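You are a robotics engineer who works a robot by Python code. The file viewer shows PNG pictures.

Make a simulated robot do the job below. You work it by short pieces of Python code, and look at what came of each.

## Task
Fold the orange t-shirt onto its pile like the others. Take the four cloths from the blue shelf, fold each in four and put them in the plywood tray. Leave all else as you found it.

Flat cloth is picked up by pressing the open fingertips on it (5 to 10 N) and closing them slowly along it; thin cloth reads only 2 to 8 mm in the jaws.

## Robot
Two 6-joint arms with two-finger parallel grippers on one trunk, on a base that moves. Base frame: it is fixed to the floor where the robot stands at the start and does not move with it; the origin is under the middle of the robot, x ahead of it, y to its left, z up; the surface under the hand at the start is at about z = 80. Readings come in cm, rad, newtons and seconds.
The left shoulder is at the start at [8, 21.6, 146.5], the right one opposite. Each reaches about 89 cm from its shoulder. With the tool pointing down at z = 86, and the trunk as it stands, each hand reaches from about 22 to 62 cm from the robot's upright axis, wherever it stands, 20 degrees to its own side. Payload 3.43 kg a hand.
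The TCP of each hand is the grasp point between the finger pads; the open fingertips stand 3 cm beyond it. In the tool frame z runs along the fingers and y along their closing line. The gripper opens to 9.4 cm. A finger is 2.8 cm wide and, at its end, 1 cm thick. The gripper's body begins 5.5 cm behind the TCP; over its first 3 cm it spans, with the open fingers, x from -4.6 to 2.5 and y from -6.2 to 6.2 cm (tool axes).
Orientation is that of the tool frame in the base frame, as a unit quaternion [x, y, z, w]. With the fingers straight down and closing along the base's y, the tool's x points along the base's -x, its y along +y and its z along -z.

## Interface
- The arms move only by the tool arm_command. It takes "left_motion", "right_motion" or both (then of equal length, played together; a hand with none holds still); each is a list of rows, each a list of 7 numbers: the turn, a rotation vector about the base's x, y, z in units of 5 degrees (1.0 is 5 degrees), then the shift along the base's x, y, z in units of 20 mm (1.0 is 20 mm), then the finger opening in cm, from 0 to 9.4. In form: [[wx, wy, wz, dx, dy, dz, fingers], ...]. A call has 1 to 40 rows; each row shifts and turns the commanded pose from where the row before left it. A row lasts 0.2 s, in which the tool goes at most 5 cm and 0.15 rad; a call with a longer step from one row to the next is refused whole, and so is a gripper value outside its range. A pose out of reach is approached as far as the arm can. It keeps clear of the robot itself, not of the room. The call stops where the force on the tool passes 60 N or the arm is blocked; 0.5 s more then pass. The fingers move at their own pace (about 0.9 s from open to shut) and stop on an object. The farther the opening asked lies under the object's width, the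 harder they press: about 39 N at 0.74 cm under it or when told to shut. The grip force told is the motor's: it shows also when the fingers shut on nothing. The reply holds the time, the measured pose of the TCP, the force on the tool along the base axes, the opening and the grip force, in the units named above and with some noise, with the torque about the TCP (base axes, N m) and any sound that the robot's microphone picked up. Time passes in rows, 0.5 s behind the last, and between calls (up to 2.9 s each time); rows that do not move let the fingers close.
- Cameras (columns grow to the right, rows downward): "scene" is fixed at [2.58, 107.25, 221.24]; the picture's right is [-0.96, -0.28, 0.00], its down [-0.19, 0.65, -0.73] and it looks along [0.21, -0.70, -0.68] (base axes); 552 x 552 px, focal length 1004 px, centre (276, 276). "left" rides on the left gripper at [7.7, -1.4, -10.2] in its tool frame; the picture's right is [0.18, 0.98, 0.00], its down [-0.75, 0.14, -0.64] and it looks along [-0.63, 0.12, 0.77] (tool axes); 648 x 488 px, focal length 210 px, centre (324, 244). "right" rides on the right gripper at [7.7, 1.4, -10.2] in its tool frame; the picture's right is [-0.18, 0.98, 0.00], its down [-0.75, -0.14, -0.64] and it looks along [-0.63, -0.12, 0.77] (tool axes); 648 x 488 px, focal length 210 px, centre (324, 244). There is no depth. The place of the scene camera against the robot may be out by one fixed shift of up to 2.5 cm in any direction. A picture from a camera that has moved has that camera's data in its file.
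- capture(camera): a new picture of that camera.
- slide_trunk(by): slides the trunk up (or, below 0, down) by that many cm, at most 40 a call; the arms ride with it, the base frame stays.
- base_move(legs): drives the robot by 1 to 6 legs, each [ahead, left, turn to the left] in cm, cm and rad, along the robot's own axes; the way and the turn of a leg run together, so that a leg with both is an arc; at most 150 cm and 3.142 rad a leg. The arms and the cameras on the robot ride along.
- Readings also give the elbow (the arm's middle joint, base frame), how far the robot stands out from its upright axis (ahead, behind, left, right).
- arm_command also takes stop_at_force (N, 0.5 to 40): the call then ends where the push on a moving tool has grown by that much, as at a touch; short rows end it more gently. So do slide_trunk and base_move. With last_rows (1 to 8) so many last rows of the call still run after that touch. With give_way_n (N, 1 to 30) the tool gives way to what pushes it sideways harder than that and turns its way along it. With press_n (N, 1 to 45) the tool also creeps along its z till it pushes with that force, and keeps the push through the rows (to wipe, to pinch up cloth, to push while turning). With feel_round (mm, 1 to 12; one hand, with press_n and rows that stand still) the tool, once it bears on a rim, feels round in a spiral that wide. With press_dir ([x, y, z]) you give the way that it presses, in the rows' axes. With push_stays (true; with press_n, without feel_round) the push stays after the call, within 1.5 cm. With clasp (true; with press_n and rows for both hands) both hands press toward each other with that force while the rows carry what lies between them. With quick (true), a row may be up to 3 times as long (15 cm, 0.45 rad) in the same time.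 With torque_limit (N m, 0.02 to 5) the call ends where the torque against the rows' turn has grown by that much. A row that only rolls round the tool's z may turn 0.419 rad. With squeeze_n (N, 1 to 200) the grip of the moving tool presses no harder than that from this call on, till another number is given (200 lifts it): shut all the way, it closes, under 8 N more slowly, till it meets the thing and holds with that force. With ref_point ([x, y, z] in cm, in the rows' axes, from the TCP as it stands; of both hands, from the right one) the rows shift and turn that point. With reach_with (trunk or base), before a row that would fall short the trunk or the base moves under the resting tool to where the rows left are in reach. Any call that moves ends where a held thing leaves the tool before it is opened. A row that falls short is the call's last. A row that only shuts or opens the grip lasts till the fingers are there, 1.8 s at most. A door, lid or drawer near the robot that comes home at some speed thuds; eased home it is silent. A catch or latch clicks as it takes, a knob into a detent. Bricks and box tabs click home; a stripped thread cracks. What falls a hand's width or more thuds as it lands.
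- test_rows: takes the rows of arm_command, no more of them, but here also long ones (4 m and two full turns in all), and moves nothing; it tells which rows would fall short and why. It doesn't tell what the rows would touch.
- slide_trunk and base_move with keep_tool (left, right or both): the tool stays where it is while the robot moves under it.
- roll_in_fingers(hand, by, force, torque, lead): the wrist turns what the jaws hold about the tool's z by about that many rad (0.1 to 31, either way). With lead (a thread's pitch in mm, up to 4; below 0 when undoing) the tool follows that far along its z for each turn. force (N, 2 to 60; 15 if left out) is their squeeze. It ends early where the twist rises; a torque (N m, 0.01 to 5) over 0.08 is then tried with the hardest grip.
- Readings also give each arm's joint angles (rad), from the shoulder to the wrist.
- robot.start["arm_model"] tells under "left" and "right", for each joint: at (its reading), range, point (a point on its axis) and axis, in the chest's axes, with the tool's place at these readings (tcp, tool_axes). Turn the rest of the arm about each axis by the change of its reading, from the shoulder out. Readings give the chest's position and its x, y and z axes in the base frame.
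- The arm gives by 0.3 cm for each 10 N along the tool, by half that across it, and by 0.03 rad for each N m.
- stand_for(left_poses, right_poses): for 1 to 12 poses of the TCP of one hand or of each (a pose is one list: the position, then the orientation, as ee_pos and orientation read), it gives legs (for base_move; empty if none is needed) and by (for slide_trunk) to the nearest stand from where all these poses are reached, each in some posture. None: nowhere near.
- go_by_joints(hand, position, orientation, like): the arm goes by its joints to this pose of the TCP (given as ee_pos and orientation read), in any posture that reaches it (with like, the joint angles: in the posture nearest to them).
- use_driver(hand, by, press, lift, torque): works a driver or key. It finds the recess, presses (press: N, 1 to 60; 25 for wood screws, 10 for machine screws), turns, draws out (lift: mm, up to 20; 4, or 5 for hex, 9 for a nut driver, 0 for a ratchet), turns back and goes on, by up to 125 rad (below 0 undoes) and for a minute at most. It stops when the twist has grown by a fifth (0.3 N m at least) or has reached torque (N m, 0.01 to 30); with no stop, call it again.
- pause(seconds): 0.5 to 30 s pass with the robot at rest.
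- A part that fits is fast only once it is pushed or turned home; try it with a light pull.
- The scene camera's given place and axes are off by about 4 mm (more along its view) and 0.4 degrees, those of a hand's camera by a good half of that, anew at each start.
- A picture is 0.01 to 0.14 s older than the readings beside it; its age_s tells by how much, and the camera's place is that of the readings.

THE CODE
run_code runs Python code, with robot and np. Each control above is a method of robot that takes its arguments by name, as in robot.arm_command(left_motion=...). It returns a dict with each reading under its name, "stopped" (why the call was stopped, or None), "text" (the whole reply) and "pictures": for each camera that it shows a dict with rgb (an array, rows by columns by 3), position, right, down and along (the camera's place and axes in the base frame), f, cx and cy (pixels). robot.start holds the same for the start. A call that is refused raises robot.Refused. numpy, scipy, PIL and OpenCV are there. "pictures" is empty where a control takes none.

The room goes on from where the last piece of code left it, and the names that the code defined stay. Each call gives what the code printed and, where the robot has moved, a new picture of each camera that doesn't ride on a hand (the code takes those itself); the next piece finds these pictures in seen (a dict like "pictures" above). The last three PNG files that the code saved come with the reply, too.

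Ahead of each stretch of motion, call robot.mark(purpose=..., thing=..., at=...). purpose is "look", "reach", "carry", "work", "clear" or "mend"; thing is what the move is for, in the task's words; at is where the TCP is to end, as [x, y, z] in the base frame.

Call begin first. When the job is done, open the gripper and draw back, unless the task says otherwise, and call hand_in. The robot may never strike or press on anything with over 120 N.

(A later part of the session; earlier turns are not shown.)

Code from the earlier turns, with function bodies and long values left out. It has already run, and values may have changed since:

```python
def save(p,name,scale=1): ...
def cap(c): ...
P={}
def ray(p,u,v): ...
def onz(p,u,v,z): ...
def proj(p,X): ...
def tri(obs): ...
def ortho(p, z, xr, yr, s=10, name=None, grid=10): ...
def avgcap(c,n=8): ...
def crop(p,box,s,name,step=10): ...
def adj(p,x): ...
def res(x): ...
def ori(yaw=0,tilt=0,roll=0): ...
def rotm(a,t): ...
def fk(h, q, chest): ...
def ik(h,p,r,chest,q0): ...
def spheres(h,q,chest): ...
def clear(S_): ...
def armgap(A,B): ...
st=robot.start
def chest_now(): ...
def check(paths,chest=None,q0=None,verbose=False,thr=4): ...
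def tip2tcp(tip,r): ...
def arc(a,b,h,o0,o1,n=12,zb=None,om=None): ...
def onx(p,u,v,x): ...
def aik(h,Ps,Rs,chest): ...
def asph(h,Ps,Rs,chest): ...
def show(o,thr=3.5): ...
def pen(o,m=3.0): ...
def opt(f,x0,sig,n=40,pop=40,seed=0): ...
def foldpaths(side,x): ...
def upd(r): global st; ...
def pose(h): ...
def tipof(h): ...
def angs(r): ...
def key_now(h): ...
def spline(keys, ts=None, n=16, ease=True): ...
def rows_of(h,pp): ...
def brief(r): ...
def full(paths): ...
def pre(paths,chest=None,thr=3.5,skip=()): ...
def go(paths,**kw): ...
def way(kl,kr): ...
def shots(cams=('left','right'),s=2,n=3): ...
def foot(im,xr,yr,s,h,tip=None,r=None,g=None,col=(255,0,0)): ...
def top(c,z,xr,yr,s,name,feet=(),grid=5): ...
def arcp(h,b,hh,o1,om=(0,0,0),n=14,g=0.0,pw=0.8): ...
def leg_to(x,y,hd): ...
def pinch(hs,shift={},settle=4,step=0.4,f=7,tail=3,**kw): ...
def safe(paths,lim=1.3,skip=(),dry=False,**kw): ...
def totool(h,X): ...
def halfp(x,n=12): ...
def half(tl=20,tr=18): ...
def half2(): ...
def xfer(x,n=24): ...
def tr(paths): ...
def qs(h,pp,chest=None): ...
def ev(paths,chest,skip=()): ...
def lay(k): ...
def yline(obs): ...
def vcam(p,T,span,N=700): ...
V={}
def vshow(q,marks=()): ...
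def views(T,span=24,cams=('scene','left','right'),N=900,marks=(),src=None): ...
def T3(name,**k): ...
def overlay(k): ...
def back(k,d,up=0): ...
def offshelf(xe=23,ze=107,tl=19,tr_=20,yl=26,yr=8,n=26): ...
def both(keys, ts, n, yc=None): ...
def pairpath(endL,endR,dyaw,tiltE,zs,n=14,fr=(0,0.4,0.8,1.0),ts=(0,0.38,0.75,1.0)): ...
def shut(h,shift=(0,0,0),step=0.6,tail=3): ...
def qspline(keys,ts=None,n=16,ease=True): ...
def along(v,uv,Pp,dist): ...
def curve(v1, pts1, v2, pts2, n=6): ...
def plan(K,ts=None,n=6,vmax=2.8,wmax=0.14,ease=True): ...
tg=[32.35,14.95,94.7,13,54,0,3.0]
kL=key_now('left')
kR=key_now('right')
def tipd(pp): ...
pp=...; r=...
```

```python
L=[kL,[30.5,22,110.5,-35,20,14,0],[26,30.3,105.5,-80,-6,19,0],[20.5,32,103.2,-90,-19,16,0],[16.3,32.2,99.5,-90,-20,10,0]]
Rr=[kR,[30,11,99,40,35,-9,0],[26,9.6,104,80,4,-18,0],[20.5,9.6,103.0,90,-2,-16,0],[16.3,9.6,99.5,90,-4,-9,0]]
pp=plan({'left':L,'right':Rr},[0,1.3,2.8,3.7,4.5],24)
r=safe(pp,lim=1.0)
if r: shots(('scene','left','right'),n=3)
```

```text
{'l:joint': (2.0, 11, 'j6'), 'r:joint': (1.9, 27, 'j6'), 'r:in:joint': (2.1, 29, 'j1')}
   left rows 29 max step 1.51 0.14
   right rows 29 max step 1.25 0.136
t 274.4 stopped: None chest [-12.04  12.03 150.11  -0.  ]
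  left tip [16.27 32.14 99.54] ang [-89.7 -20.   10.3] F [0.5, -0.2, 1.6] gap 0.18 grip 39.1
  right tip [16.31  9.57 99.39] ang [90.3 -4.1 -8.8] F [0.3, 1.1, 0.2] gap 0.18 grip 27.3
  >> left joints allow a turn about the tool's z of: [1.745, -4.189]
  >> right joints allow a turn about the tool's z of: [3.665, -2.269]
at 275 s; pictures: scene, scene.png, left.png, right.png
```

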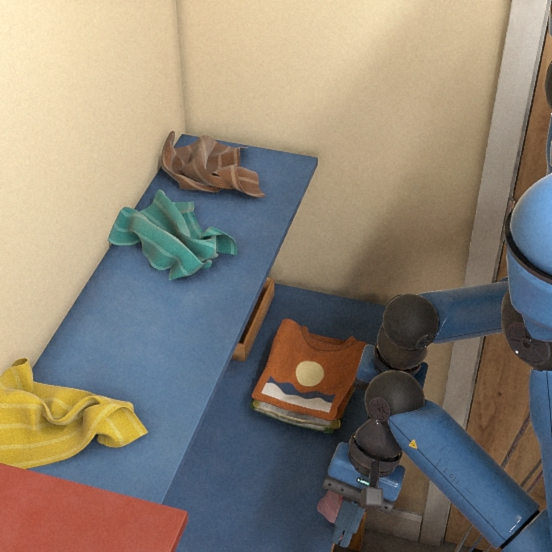

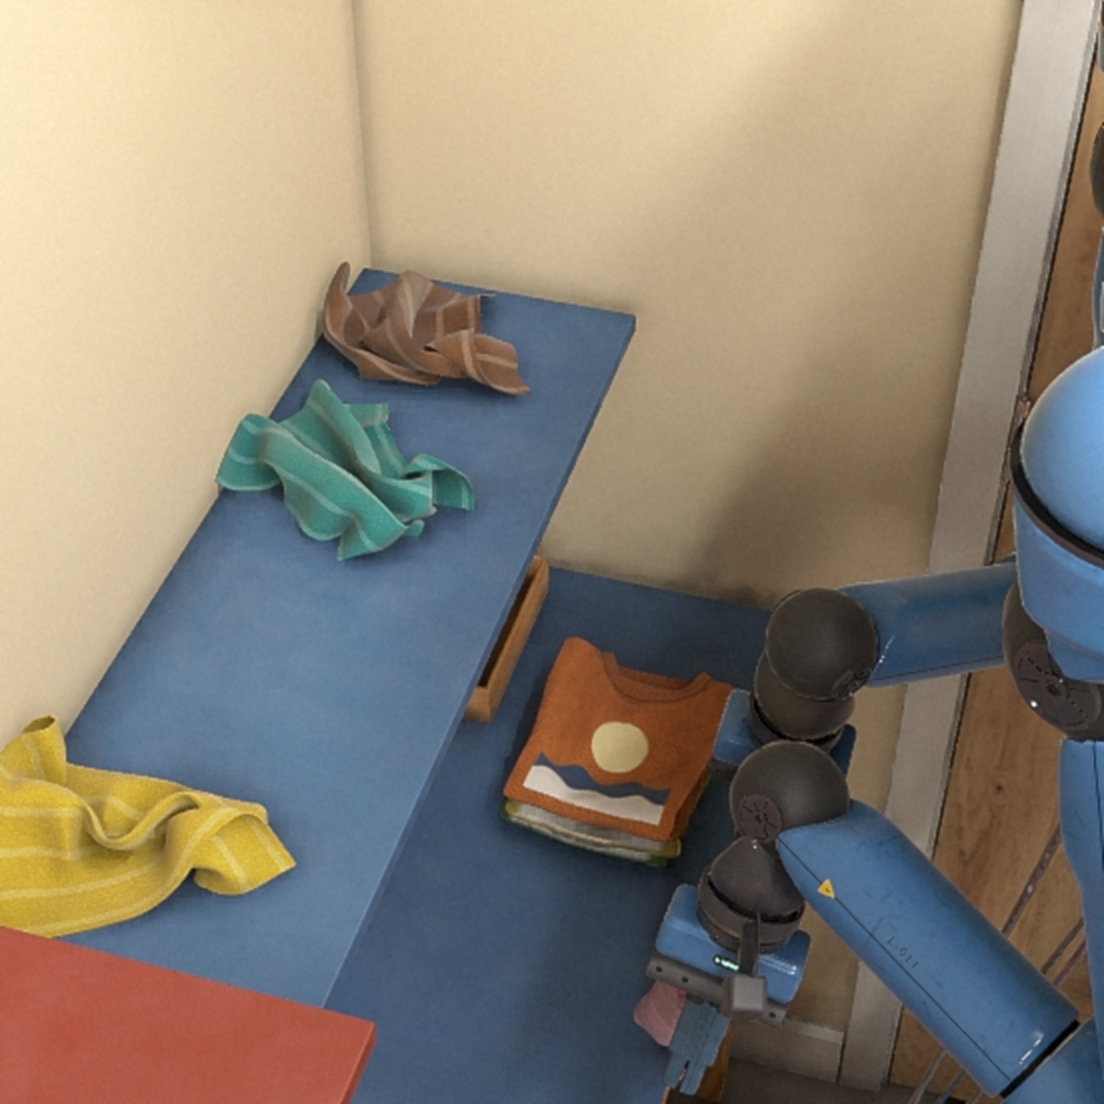

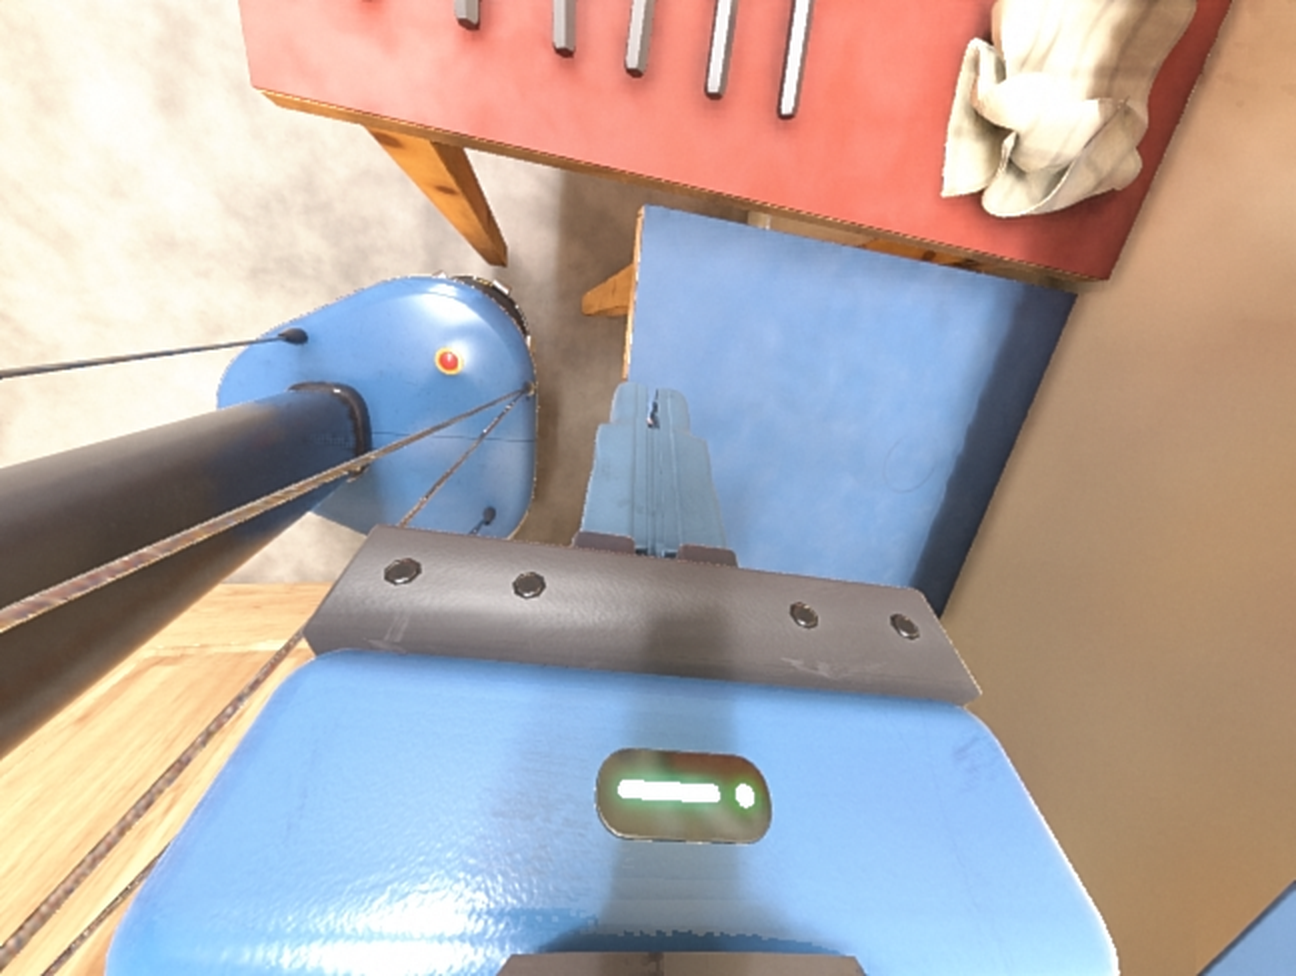

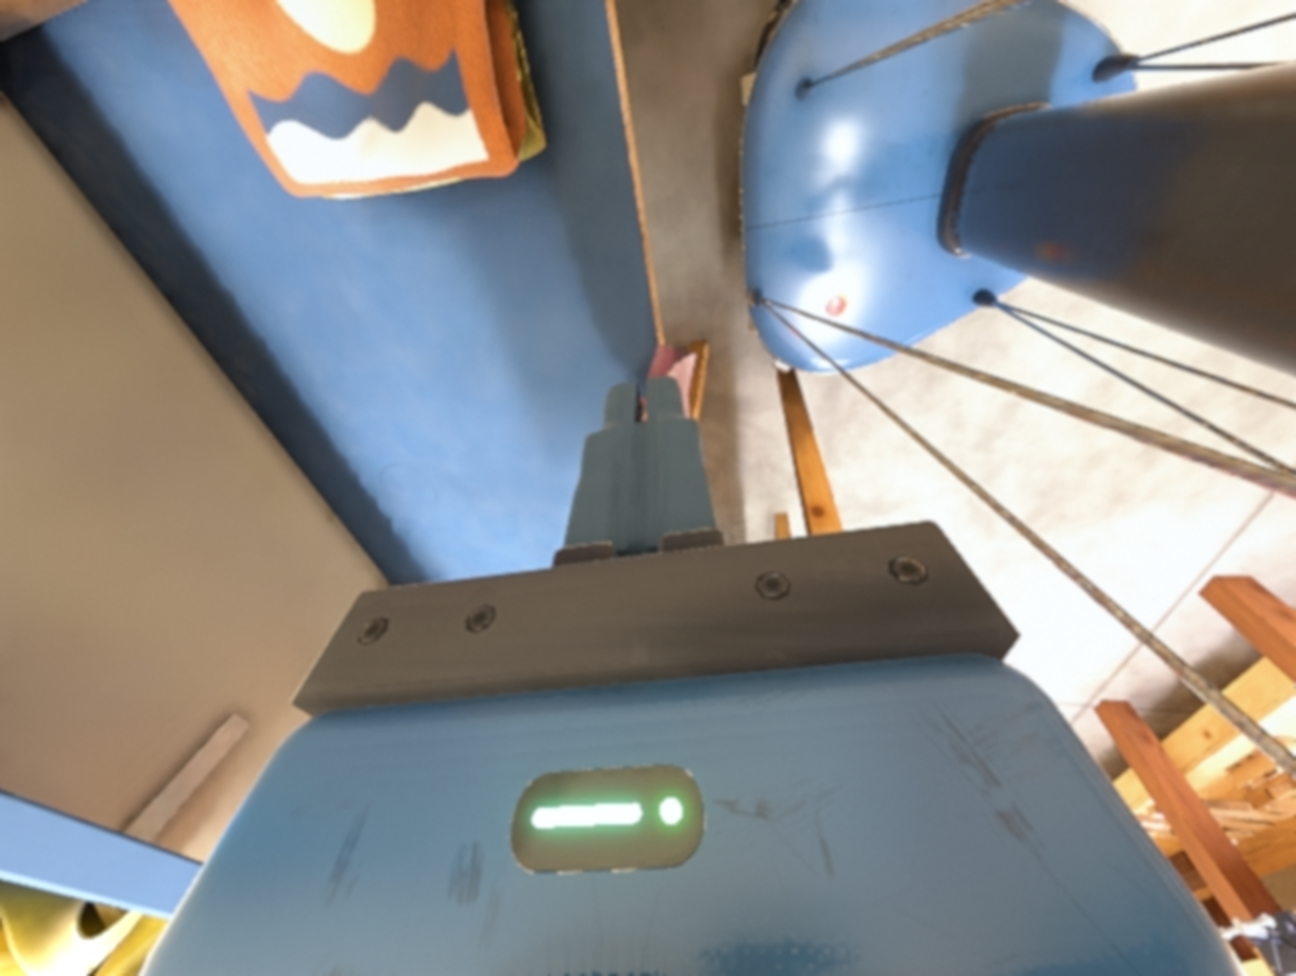

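```python
shots(('scene','left','right'),n=8)
crop(P['scene'],(300,470,390,552),10,'a.png'); crop(P['left'],(290,170,370,250),10,'b.png'); crop(P['right'],(290,150,380,240),10,'c.png')
print(onz(P['scene'],318,508,80.5),onz(P['scene'],330,522,80.5),onz(P['scene'],328,492,80.5))
print(onz(P['right'],330,173,80),onz(P['right'],348,176,80))
```

```text
[23.31463994 15.90077682 80.5       ] [20.78566622 17.92894338 80.5       ] [22.51294675 12.41794156 80.5       ]
[19.16076488 13.09451476 80.        ] [16.40234411 13.88382686 80.        ]
at 275 s; pictures: a.png, b.png, c.png
```

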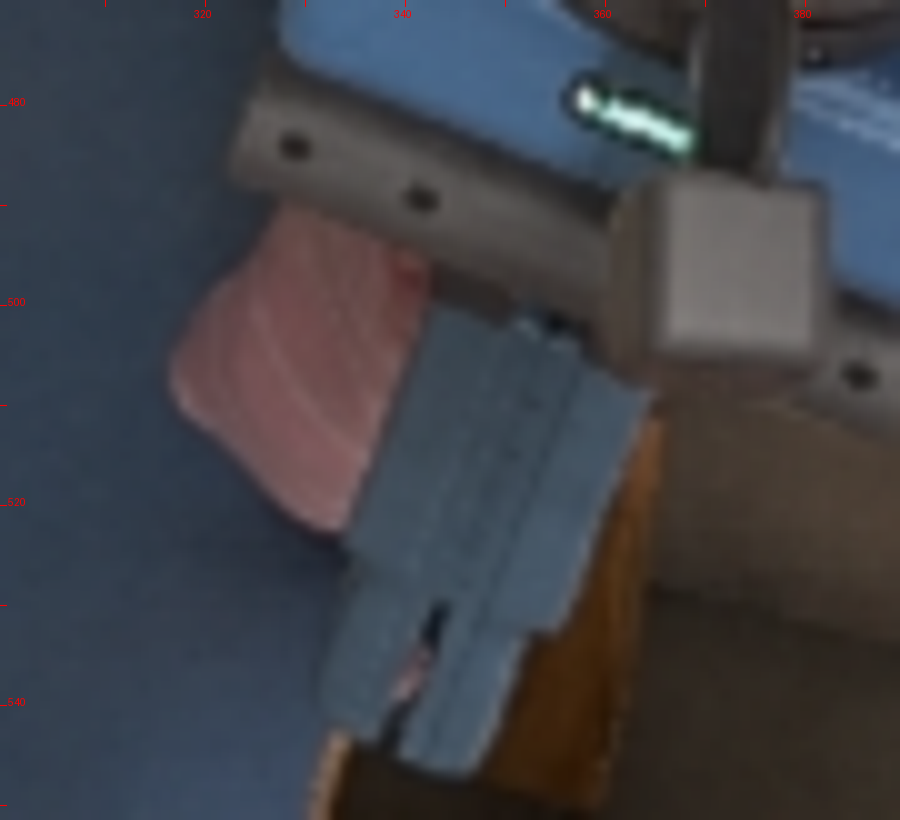

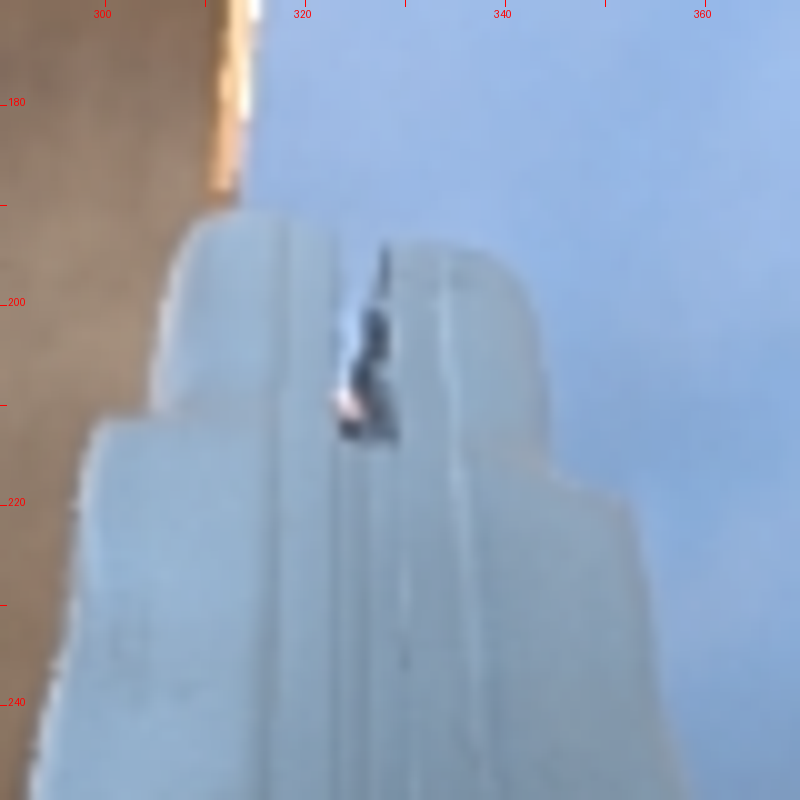

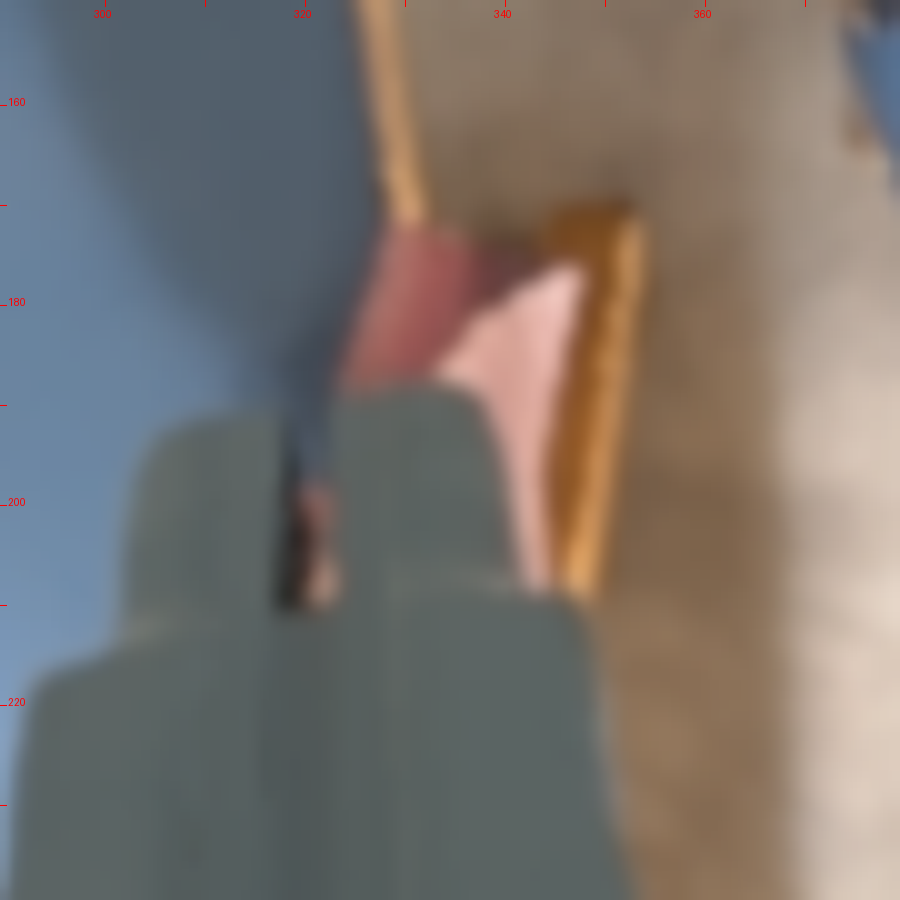

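```python
kL=key_now('left'); kR=key_now('right')
pp=plan({'left':[kL,[12.5,31.6,97.5,-90,-22,3,0]],'right':[kR,[12.5,8.2,97.5,90,-4,-4,0]]},None,5)
r=safe(pp,lim=1.0)
if r: shots(('scene','left','right'),n=4)
```

```text
{'l:joint': (1.2, 5, 'j6'), 'r:joint': (1.9, 0, 'j6'), 'r:in:joint': (1.7, 5, 'j1')}
   left rows 5 max step 1.04 0.034
   right rows 5 max step 1.1 0.022
t 276.6 stopped: None chest [-12.05  12.04 150.11  -0.  ]
  left tip [12.52 31.57 97.51] ang [-89.9 -22.    2.8] F [1.6, -1.9, 0.6] gap 0.18 grip 38.5
  right tip [12.42  8.25 97.59] ang [90.  -3.8 -4.5] F [-1.0, 1.2, 0.3] gap 0.18 grip 27.4
  >> left joints allow a turn about the tool's z of: [1.92, -4.014]
  >> right joints allow a turn about the tool's z of: [3.665, -2.269]
at 278 s; pictures: scene, scene.png, left.png, right.png
```

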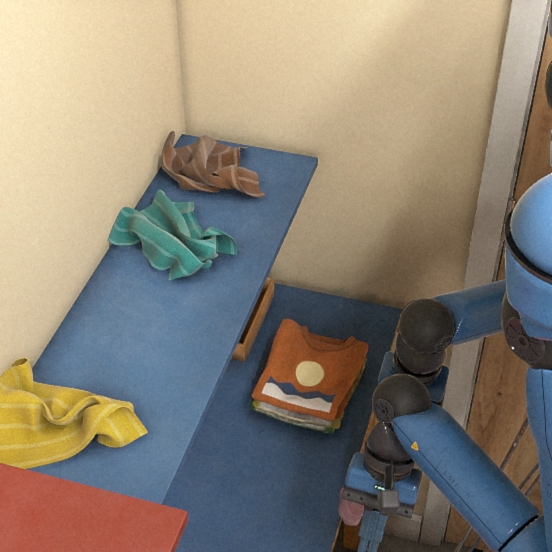

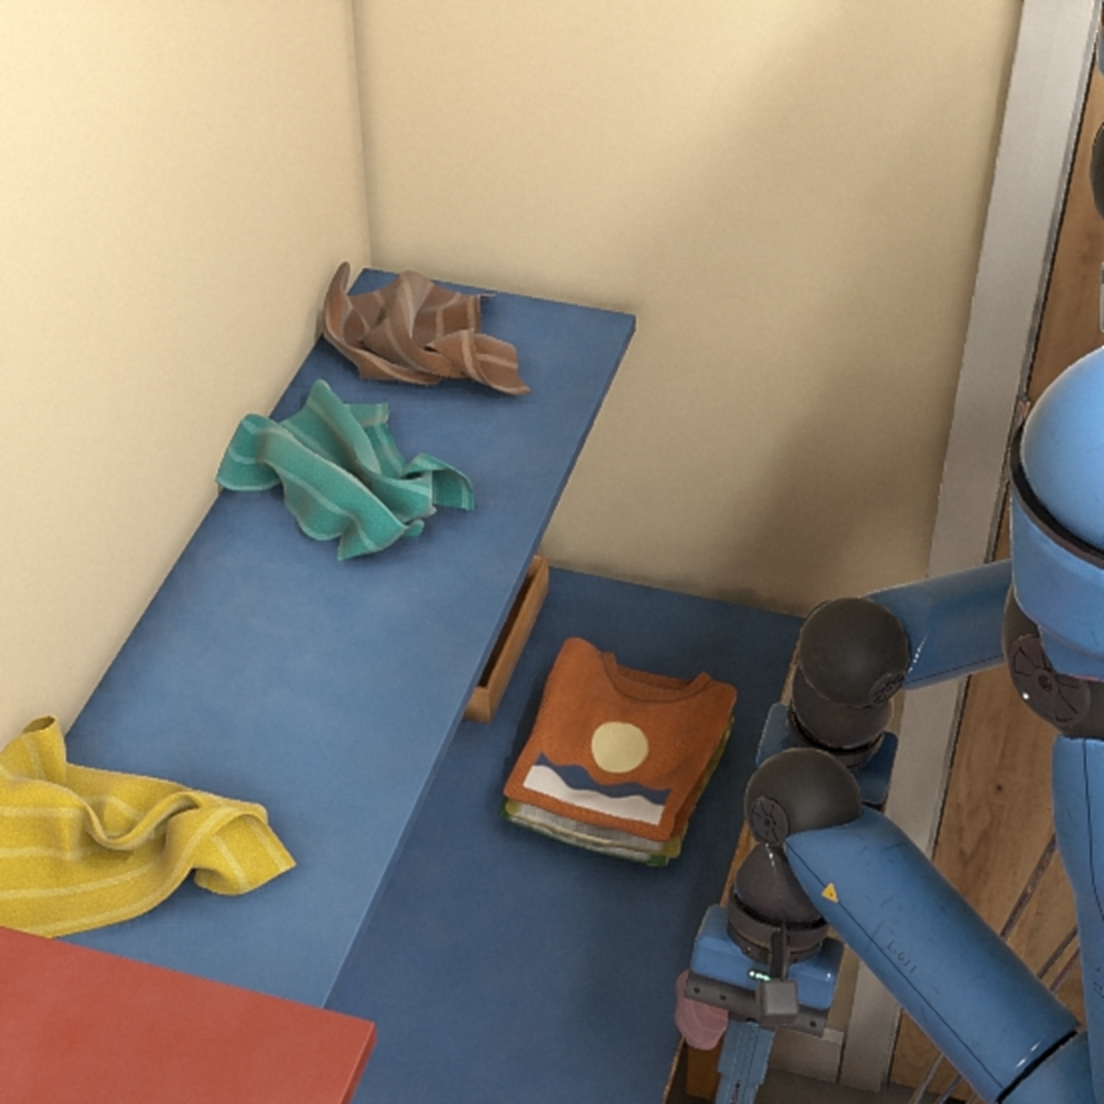

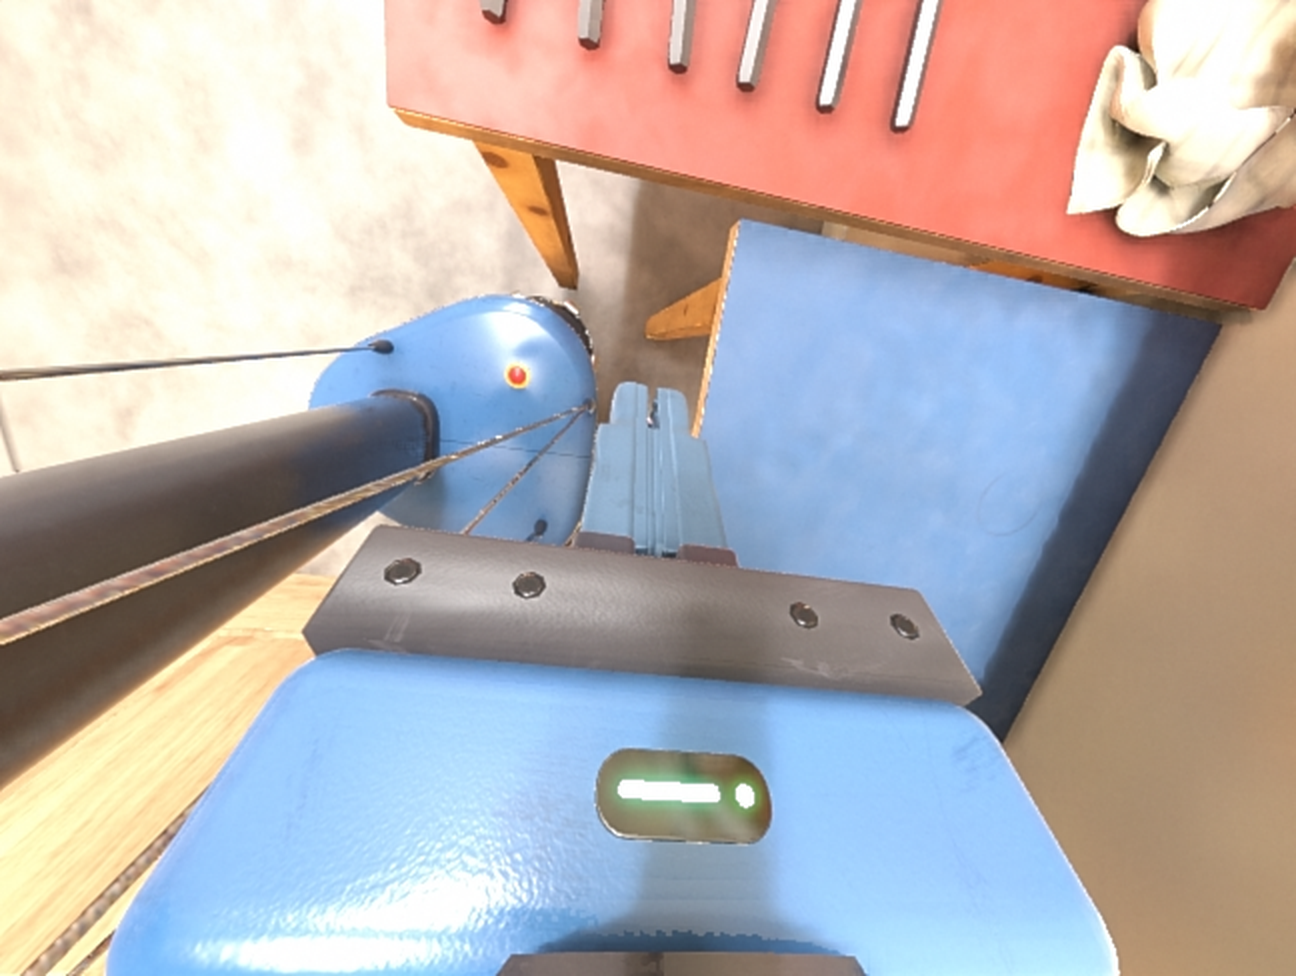

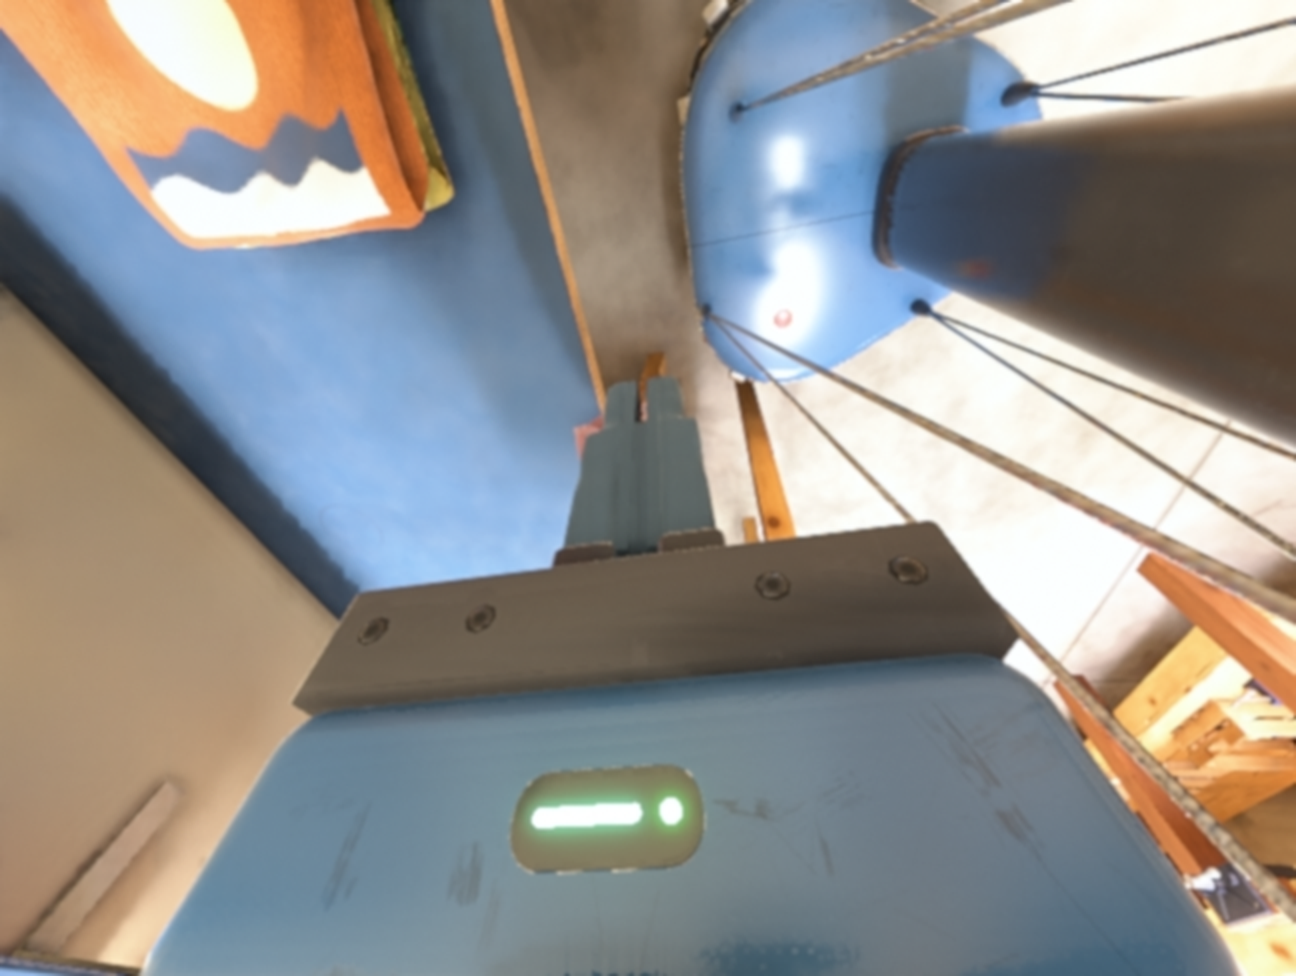

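```python
kL=key_now('left'); kR=key_now('right')
pp=plan({'left':[kL,[15,31.5,101.5,-90,-21,14,0],[18,31.4,105.5,-90,-20,26,0]],'right':[kR,[15,8.1,101.5,90,-2,-14,0],[18,8.0,105.5,90,0,-25,0]]},None,8)
r=safe(pp,lim=1.0)
if r: shots(('scene','left','right'),n=4)
```

```text
{'l:joint': (1.2, 0, 'j6'), 'r:joint': (2.2, 0, 'j6'), 'r:in:joint': (0.7, 8, 'j1')}
   left rows 8 max step 1.44 0.066
   right rows 8 max step 1.45 0.06
t 280.1 stopped: None chest [-12.04  12.04 150.11  -0.  ]
  left tip [ 17.99  31.39 105.45] ang [-90.2 -20.   25.4] F [-1.6, -3.5, -2.1] gap 0.18 grip 39.0
  right tip [ 18.04   8.01 105.46] ang [ 90.   -0.2 -24.5] F [0.4, 3.3, -3.5] gap 0.18 grip 27.4
  >> left joints allow a turn about the tool's z of: [1.745, -4.014]
  >> right joints allow a turn about the tool's z of: [3.665, -2.269]
at 281 s; pictures: scene, scene.png, left.png, right.png
```

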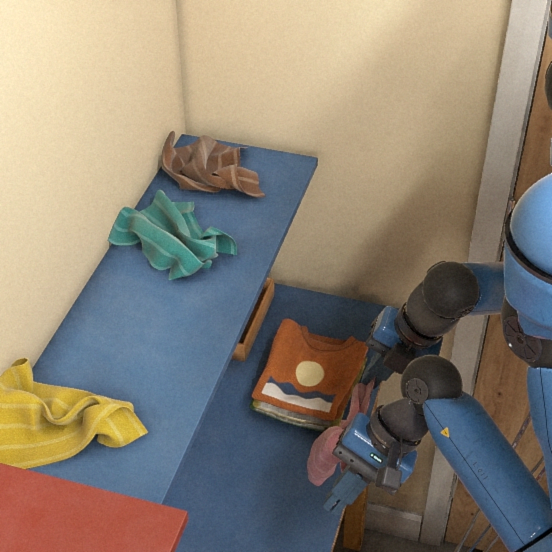

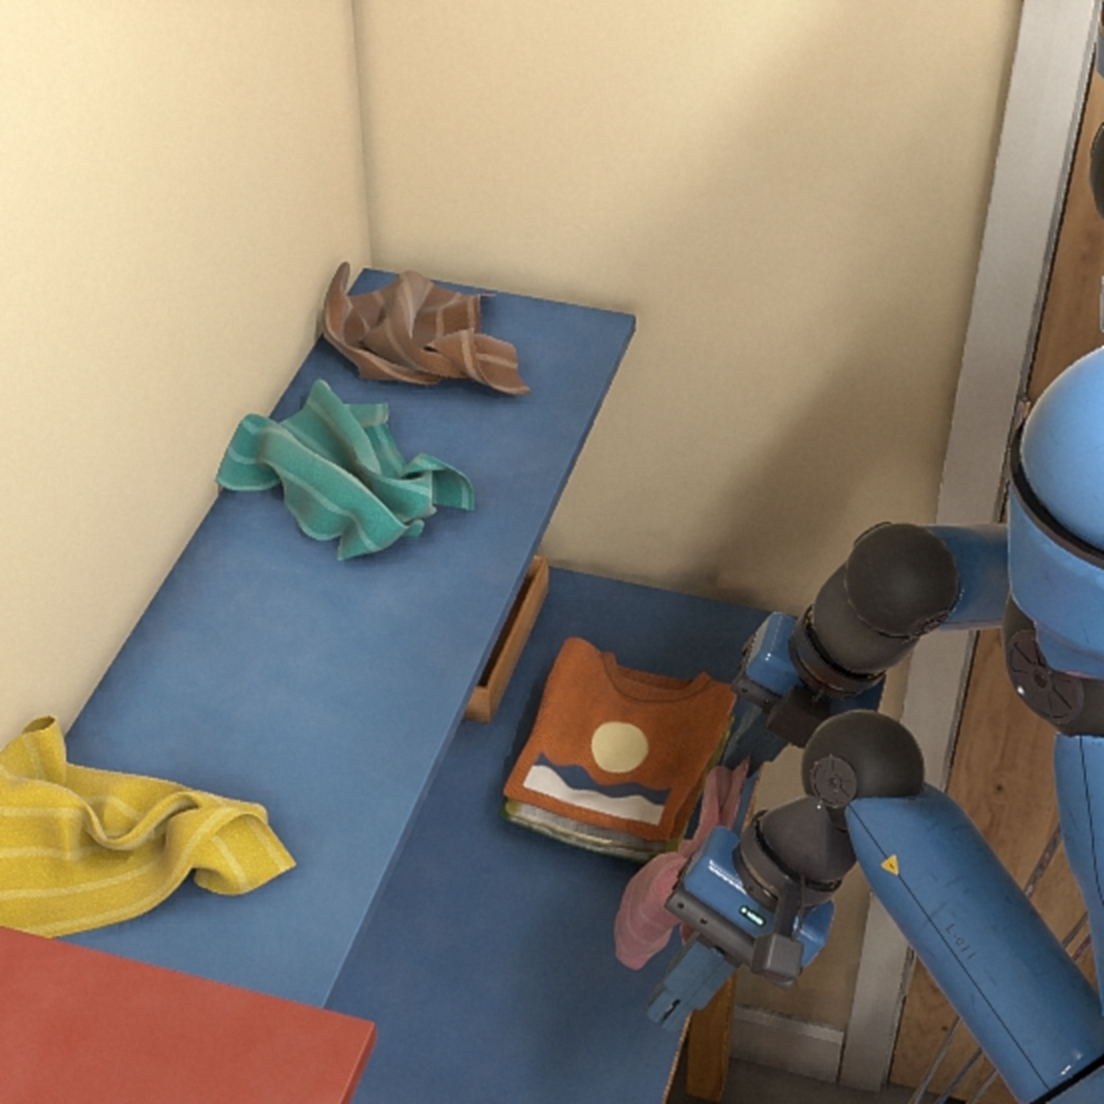

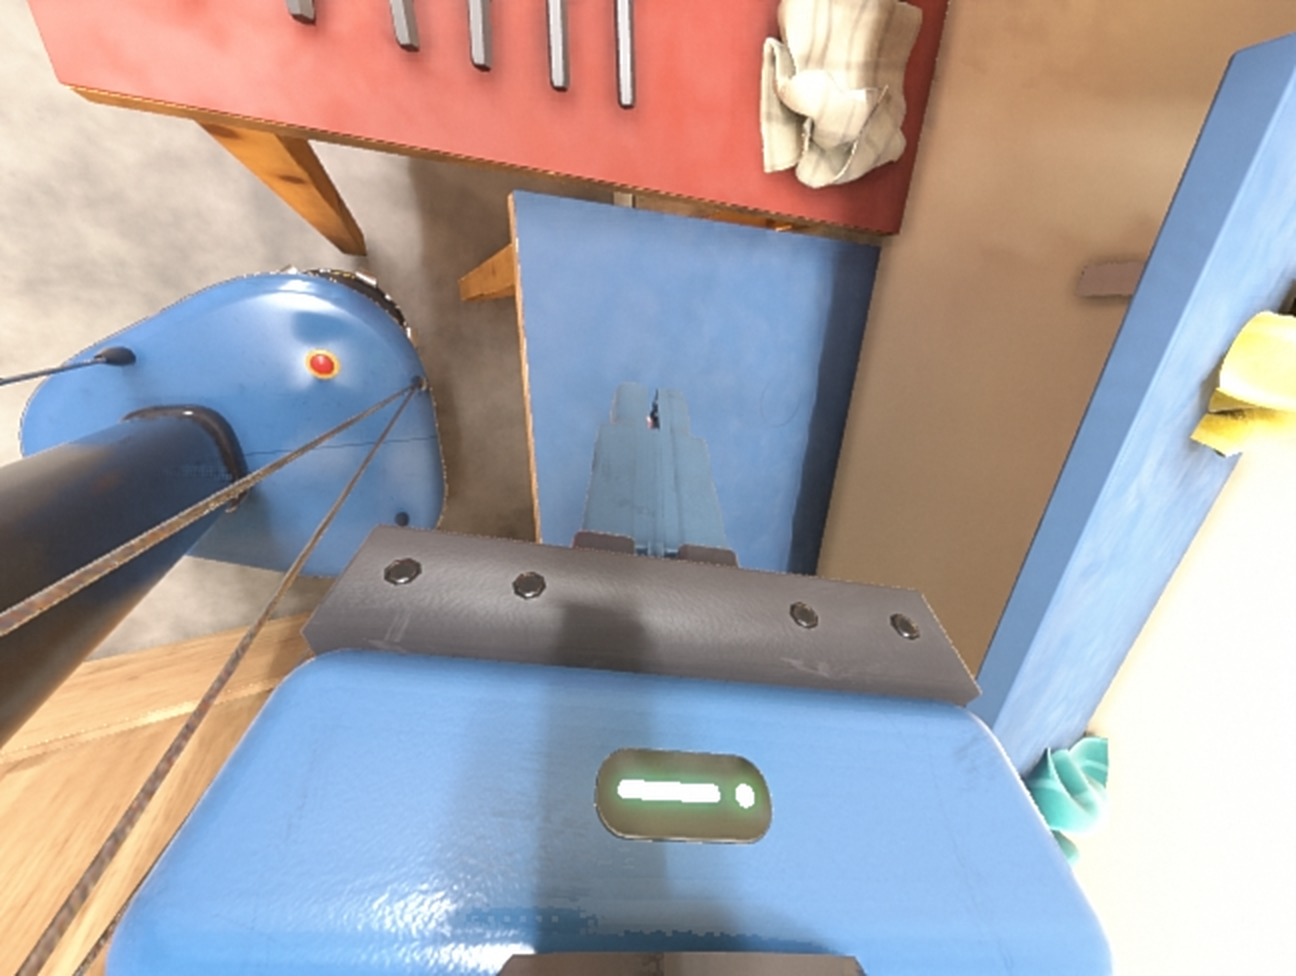

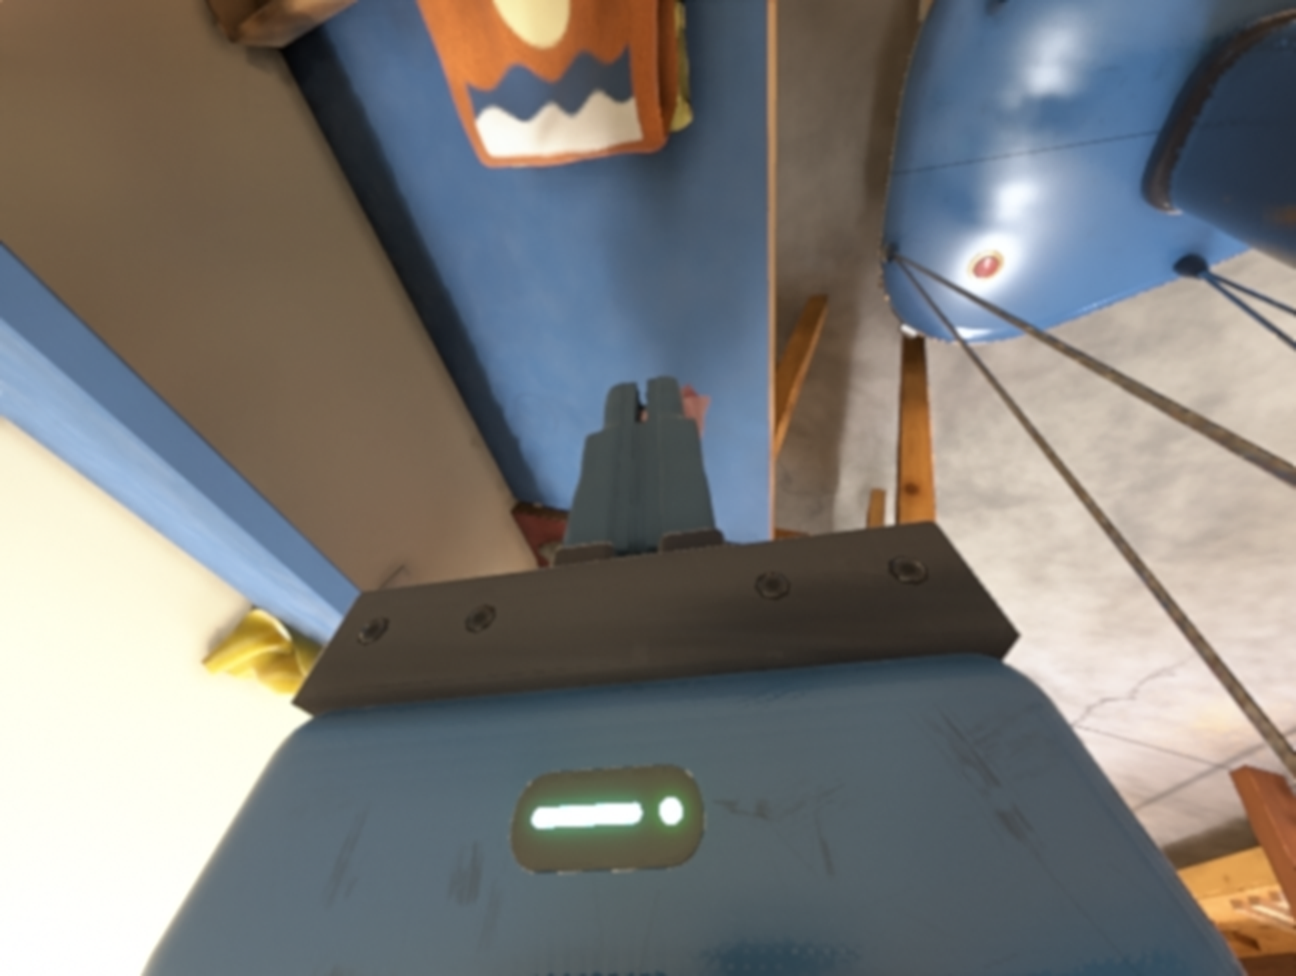

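```python
shots(('scene','left','right'),n=10)
crop(P['scene'],(290,365,400,520),7,'a.png'); crop(P['right'],(290,170,380,250),10,'c.png')
for uv in [(316,483),(308,465),(325,430),(345,420),(358,385)]:
    print(uv,[onx(P['scene'],*uv,x).round(1) for x in (19,22)])
```

```text
(316, 483) [array([ 19. ,  37.5, 118.2]), array([22. , 24.1, 99. ])]
(308, 465) [array([ 19. ,  42. , 127.7]), array([ 22. ,  29.5, 110.3])]
(325, 430) [array([ 19. ,  33.9, 124.1]), array([ 22. ,  19.7, 105.9])]
(345, 420) [array([ 19. ,  20.9, 110.6]), array([22. ,  4.3, 89.9])]
(358, 385) [array([ 19. ,  12.4, 108.5]), array([22. , -5.8, 87.4])]
at 281 s; pictures: right.png, a.png, c.png
```

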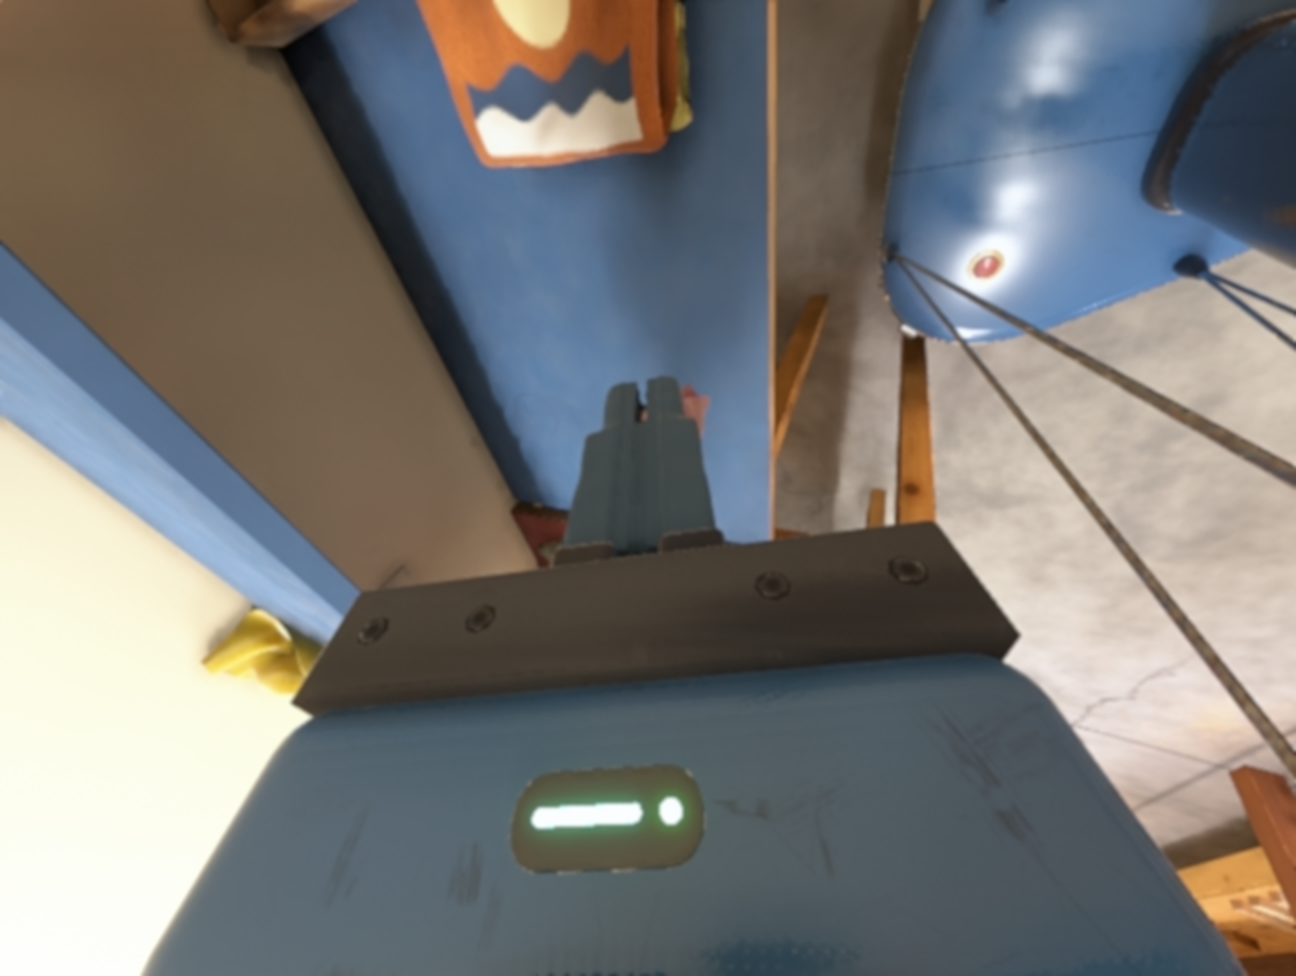

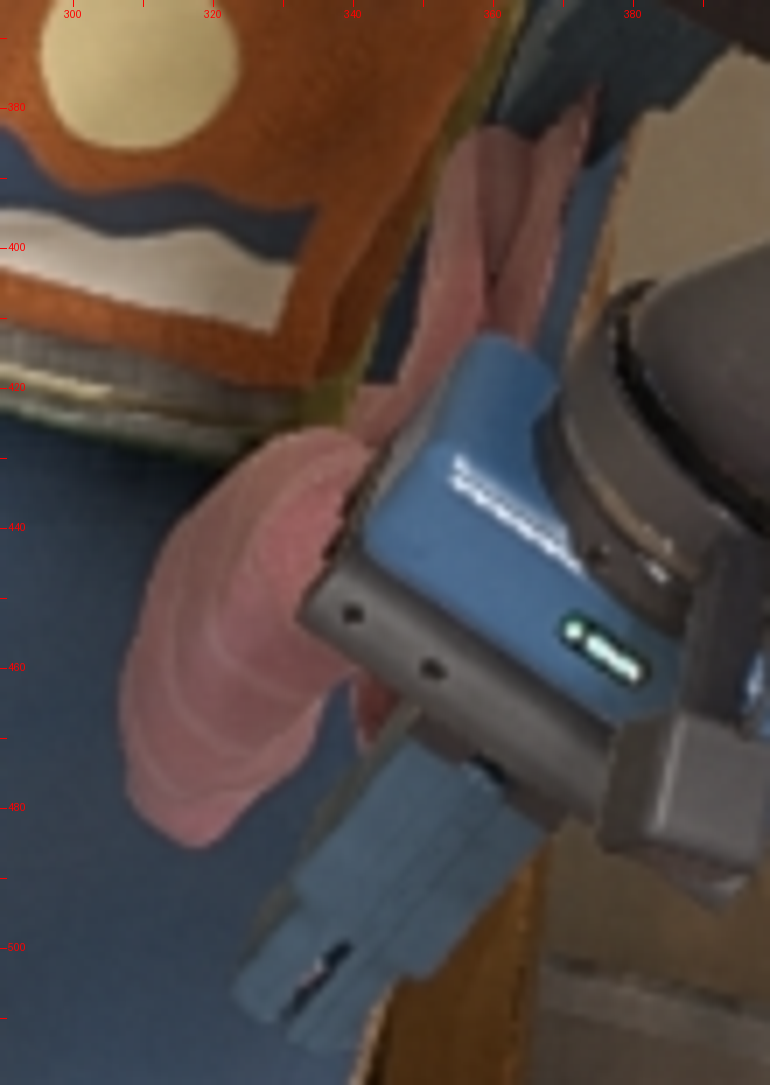

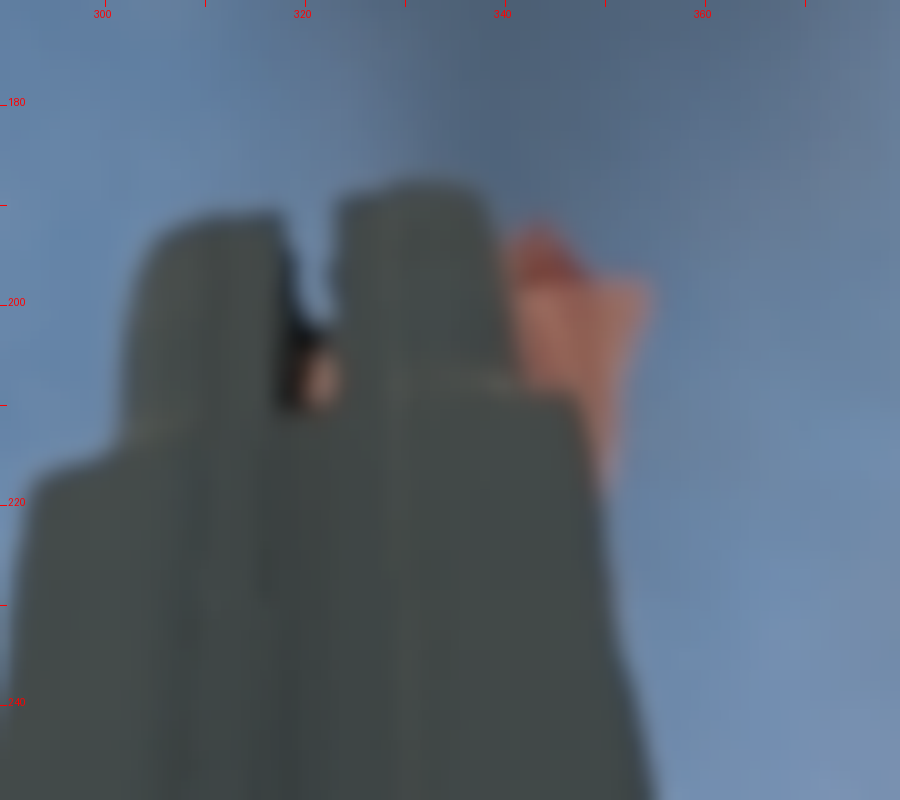

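```python
kL=key_now('left'); kR=key_now('right')
Rr=[kR,[24,10.5,109,90,2,-29,0],[30,13,111,90,3,-32,0],[30,13,111,90,3,-32,0],[30,13,111,90,3,-32,0]]
L=[kL,[20,26,101,-80,5,22,0],[24,19.5,94.5,-60,35,14,0],[23.7,20,94.8,-58,36,13,3.2],[24.5,26,96.5,-35,42,5,3.4]]
pp=plan({'left':L,'right':Rr},[0,1.2,2.4,3.1,4.1],22); print(tipd(pp))
robot.mark(purpose='mend',thing='pink cloth',at=[28.5,13,113.6])
r=safe(pp,lim=1.0)
if r: shots(('scene','left','right'),n=4); views([29,14,95],span=30)
```

```text
[23.4, 22.9, 22.3, 21.6, 20.9, 20.2, 19.4, 18.7, 18.1, 17.6, 17.3, 17.3, 17.8, 18.4, 18.7, 18.7, 18.7, 18.7, 18.7, 18.8, 18.9, 19.1, 19.3, 19.6, 19.9, 20.2]
{'l:joint': (1.5, 0, 'j4'), 'r:joint': (3.2, 1, 'j4'), 'r:in:joint': (0.8, 0, 'j1')}
   left rows 25 max step 2.22 0.139
   right rows 25 max step 1.55 0.013
t 286.6 stopped: None chest [-12.05  12.03 150.11  -0.  ]
  left tip [24.52 26.17 96.49] ang [-35.3  41.9   5.6] F [-0.9, -0.8, 1.5] gap 3.48 grip 0.1
  right tip [ 30.01  12.88 111.  ] ang [ 89.7   2.9 -32.3] F [0.8, -1.4, -3.1] gap 0.18 grip 27.5
  >> left joints allow a turn about the tool's z of: [2.269, -3.665]
  >> right joints allow a turn about the tool's z of: [3.84, -1.92]
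at 288 s; pictures: scene, a.png, b.png, c.png
```

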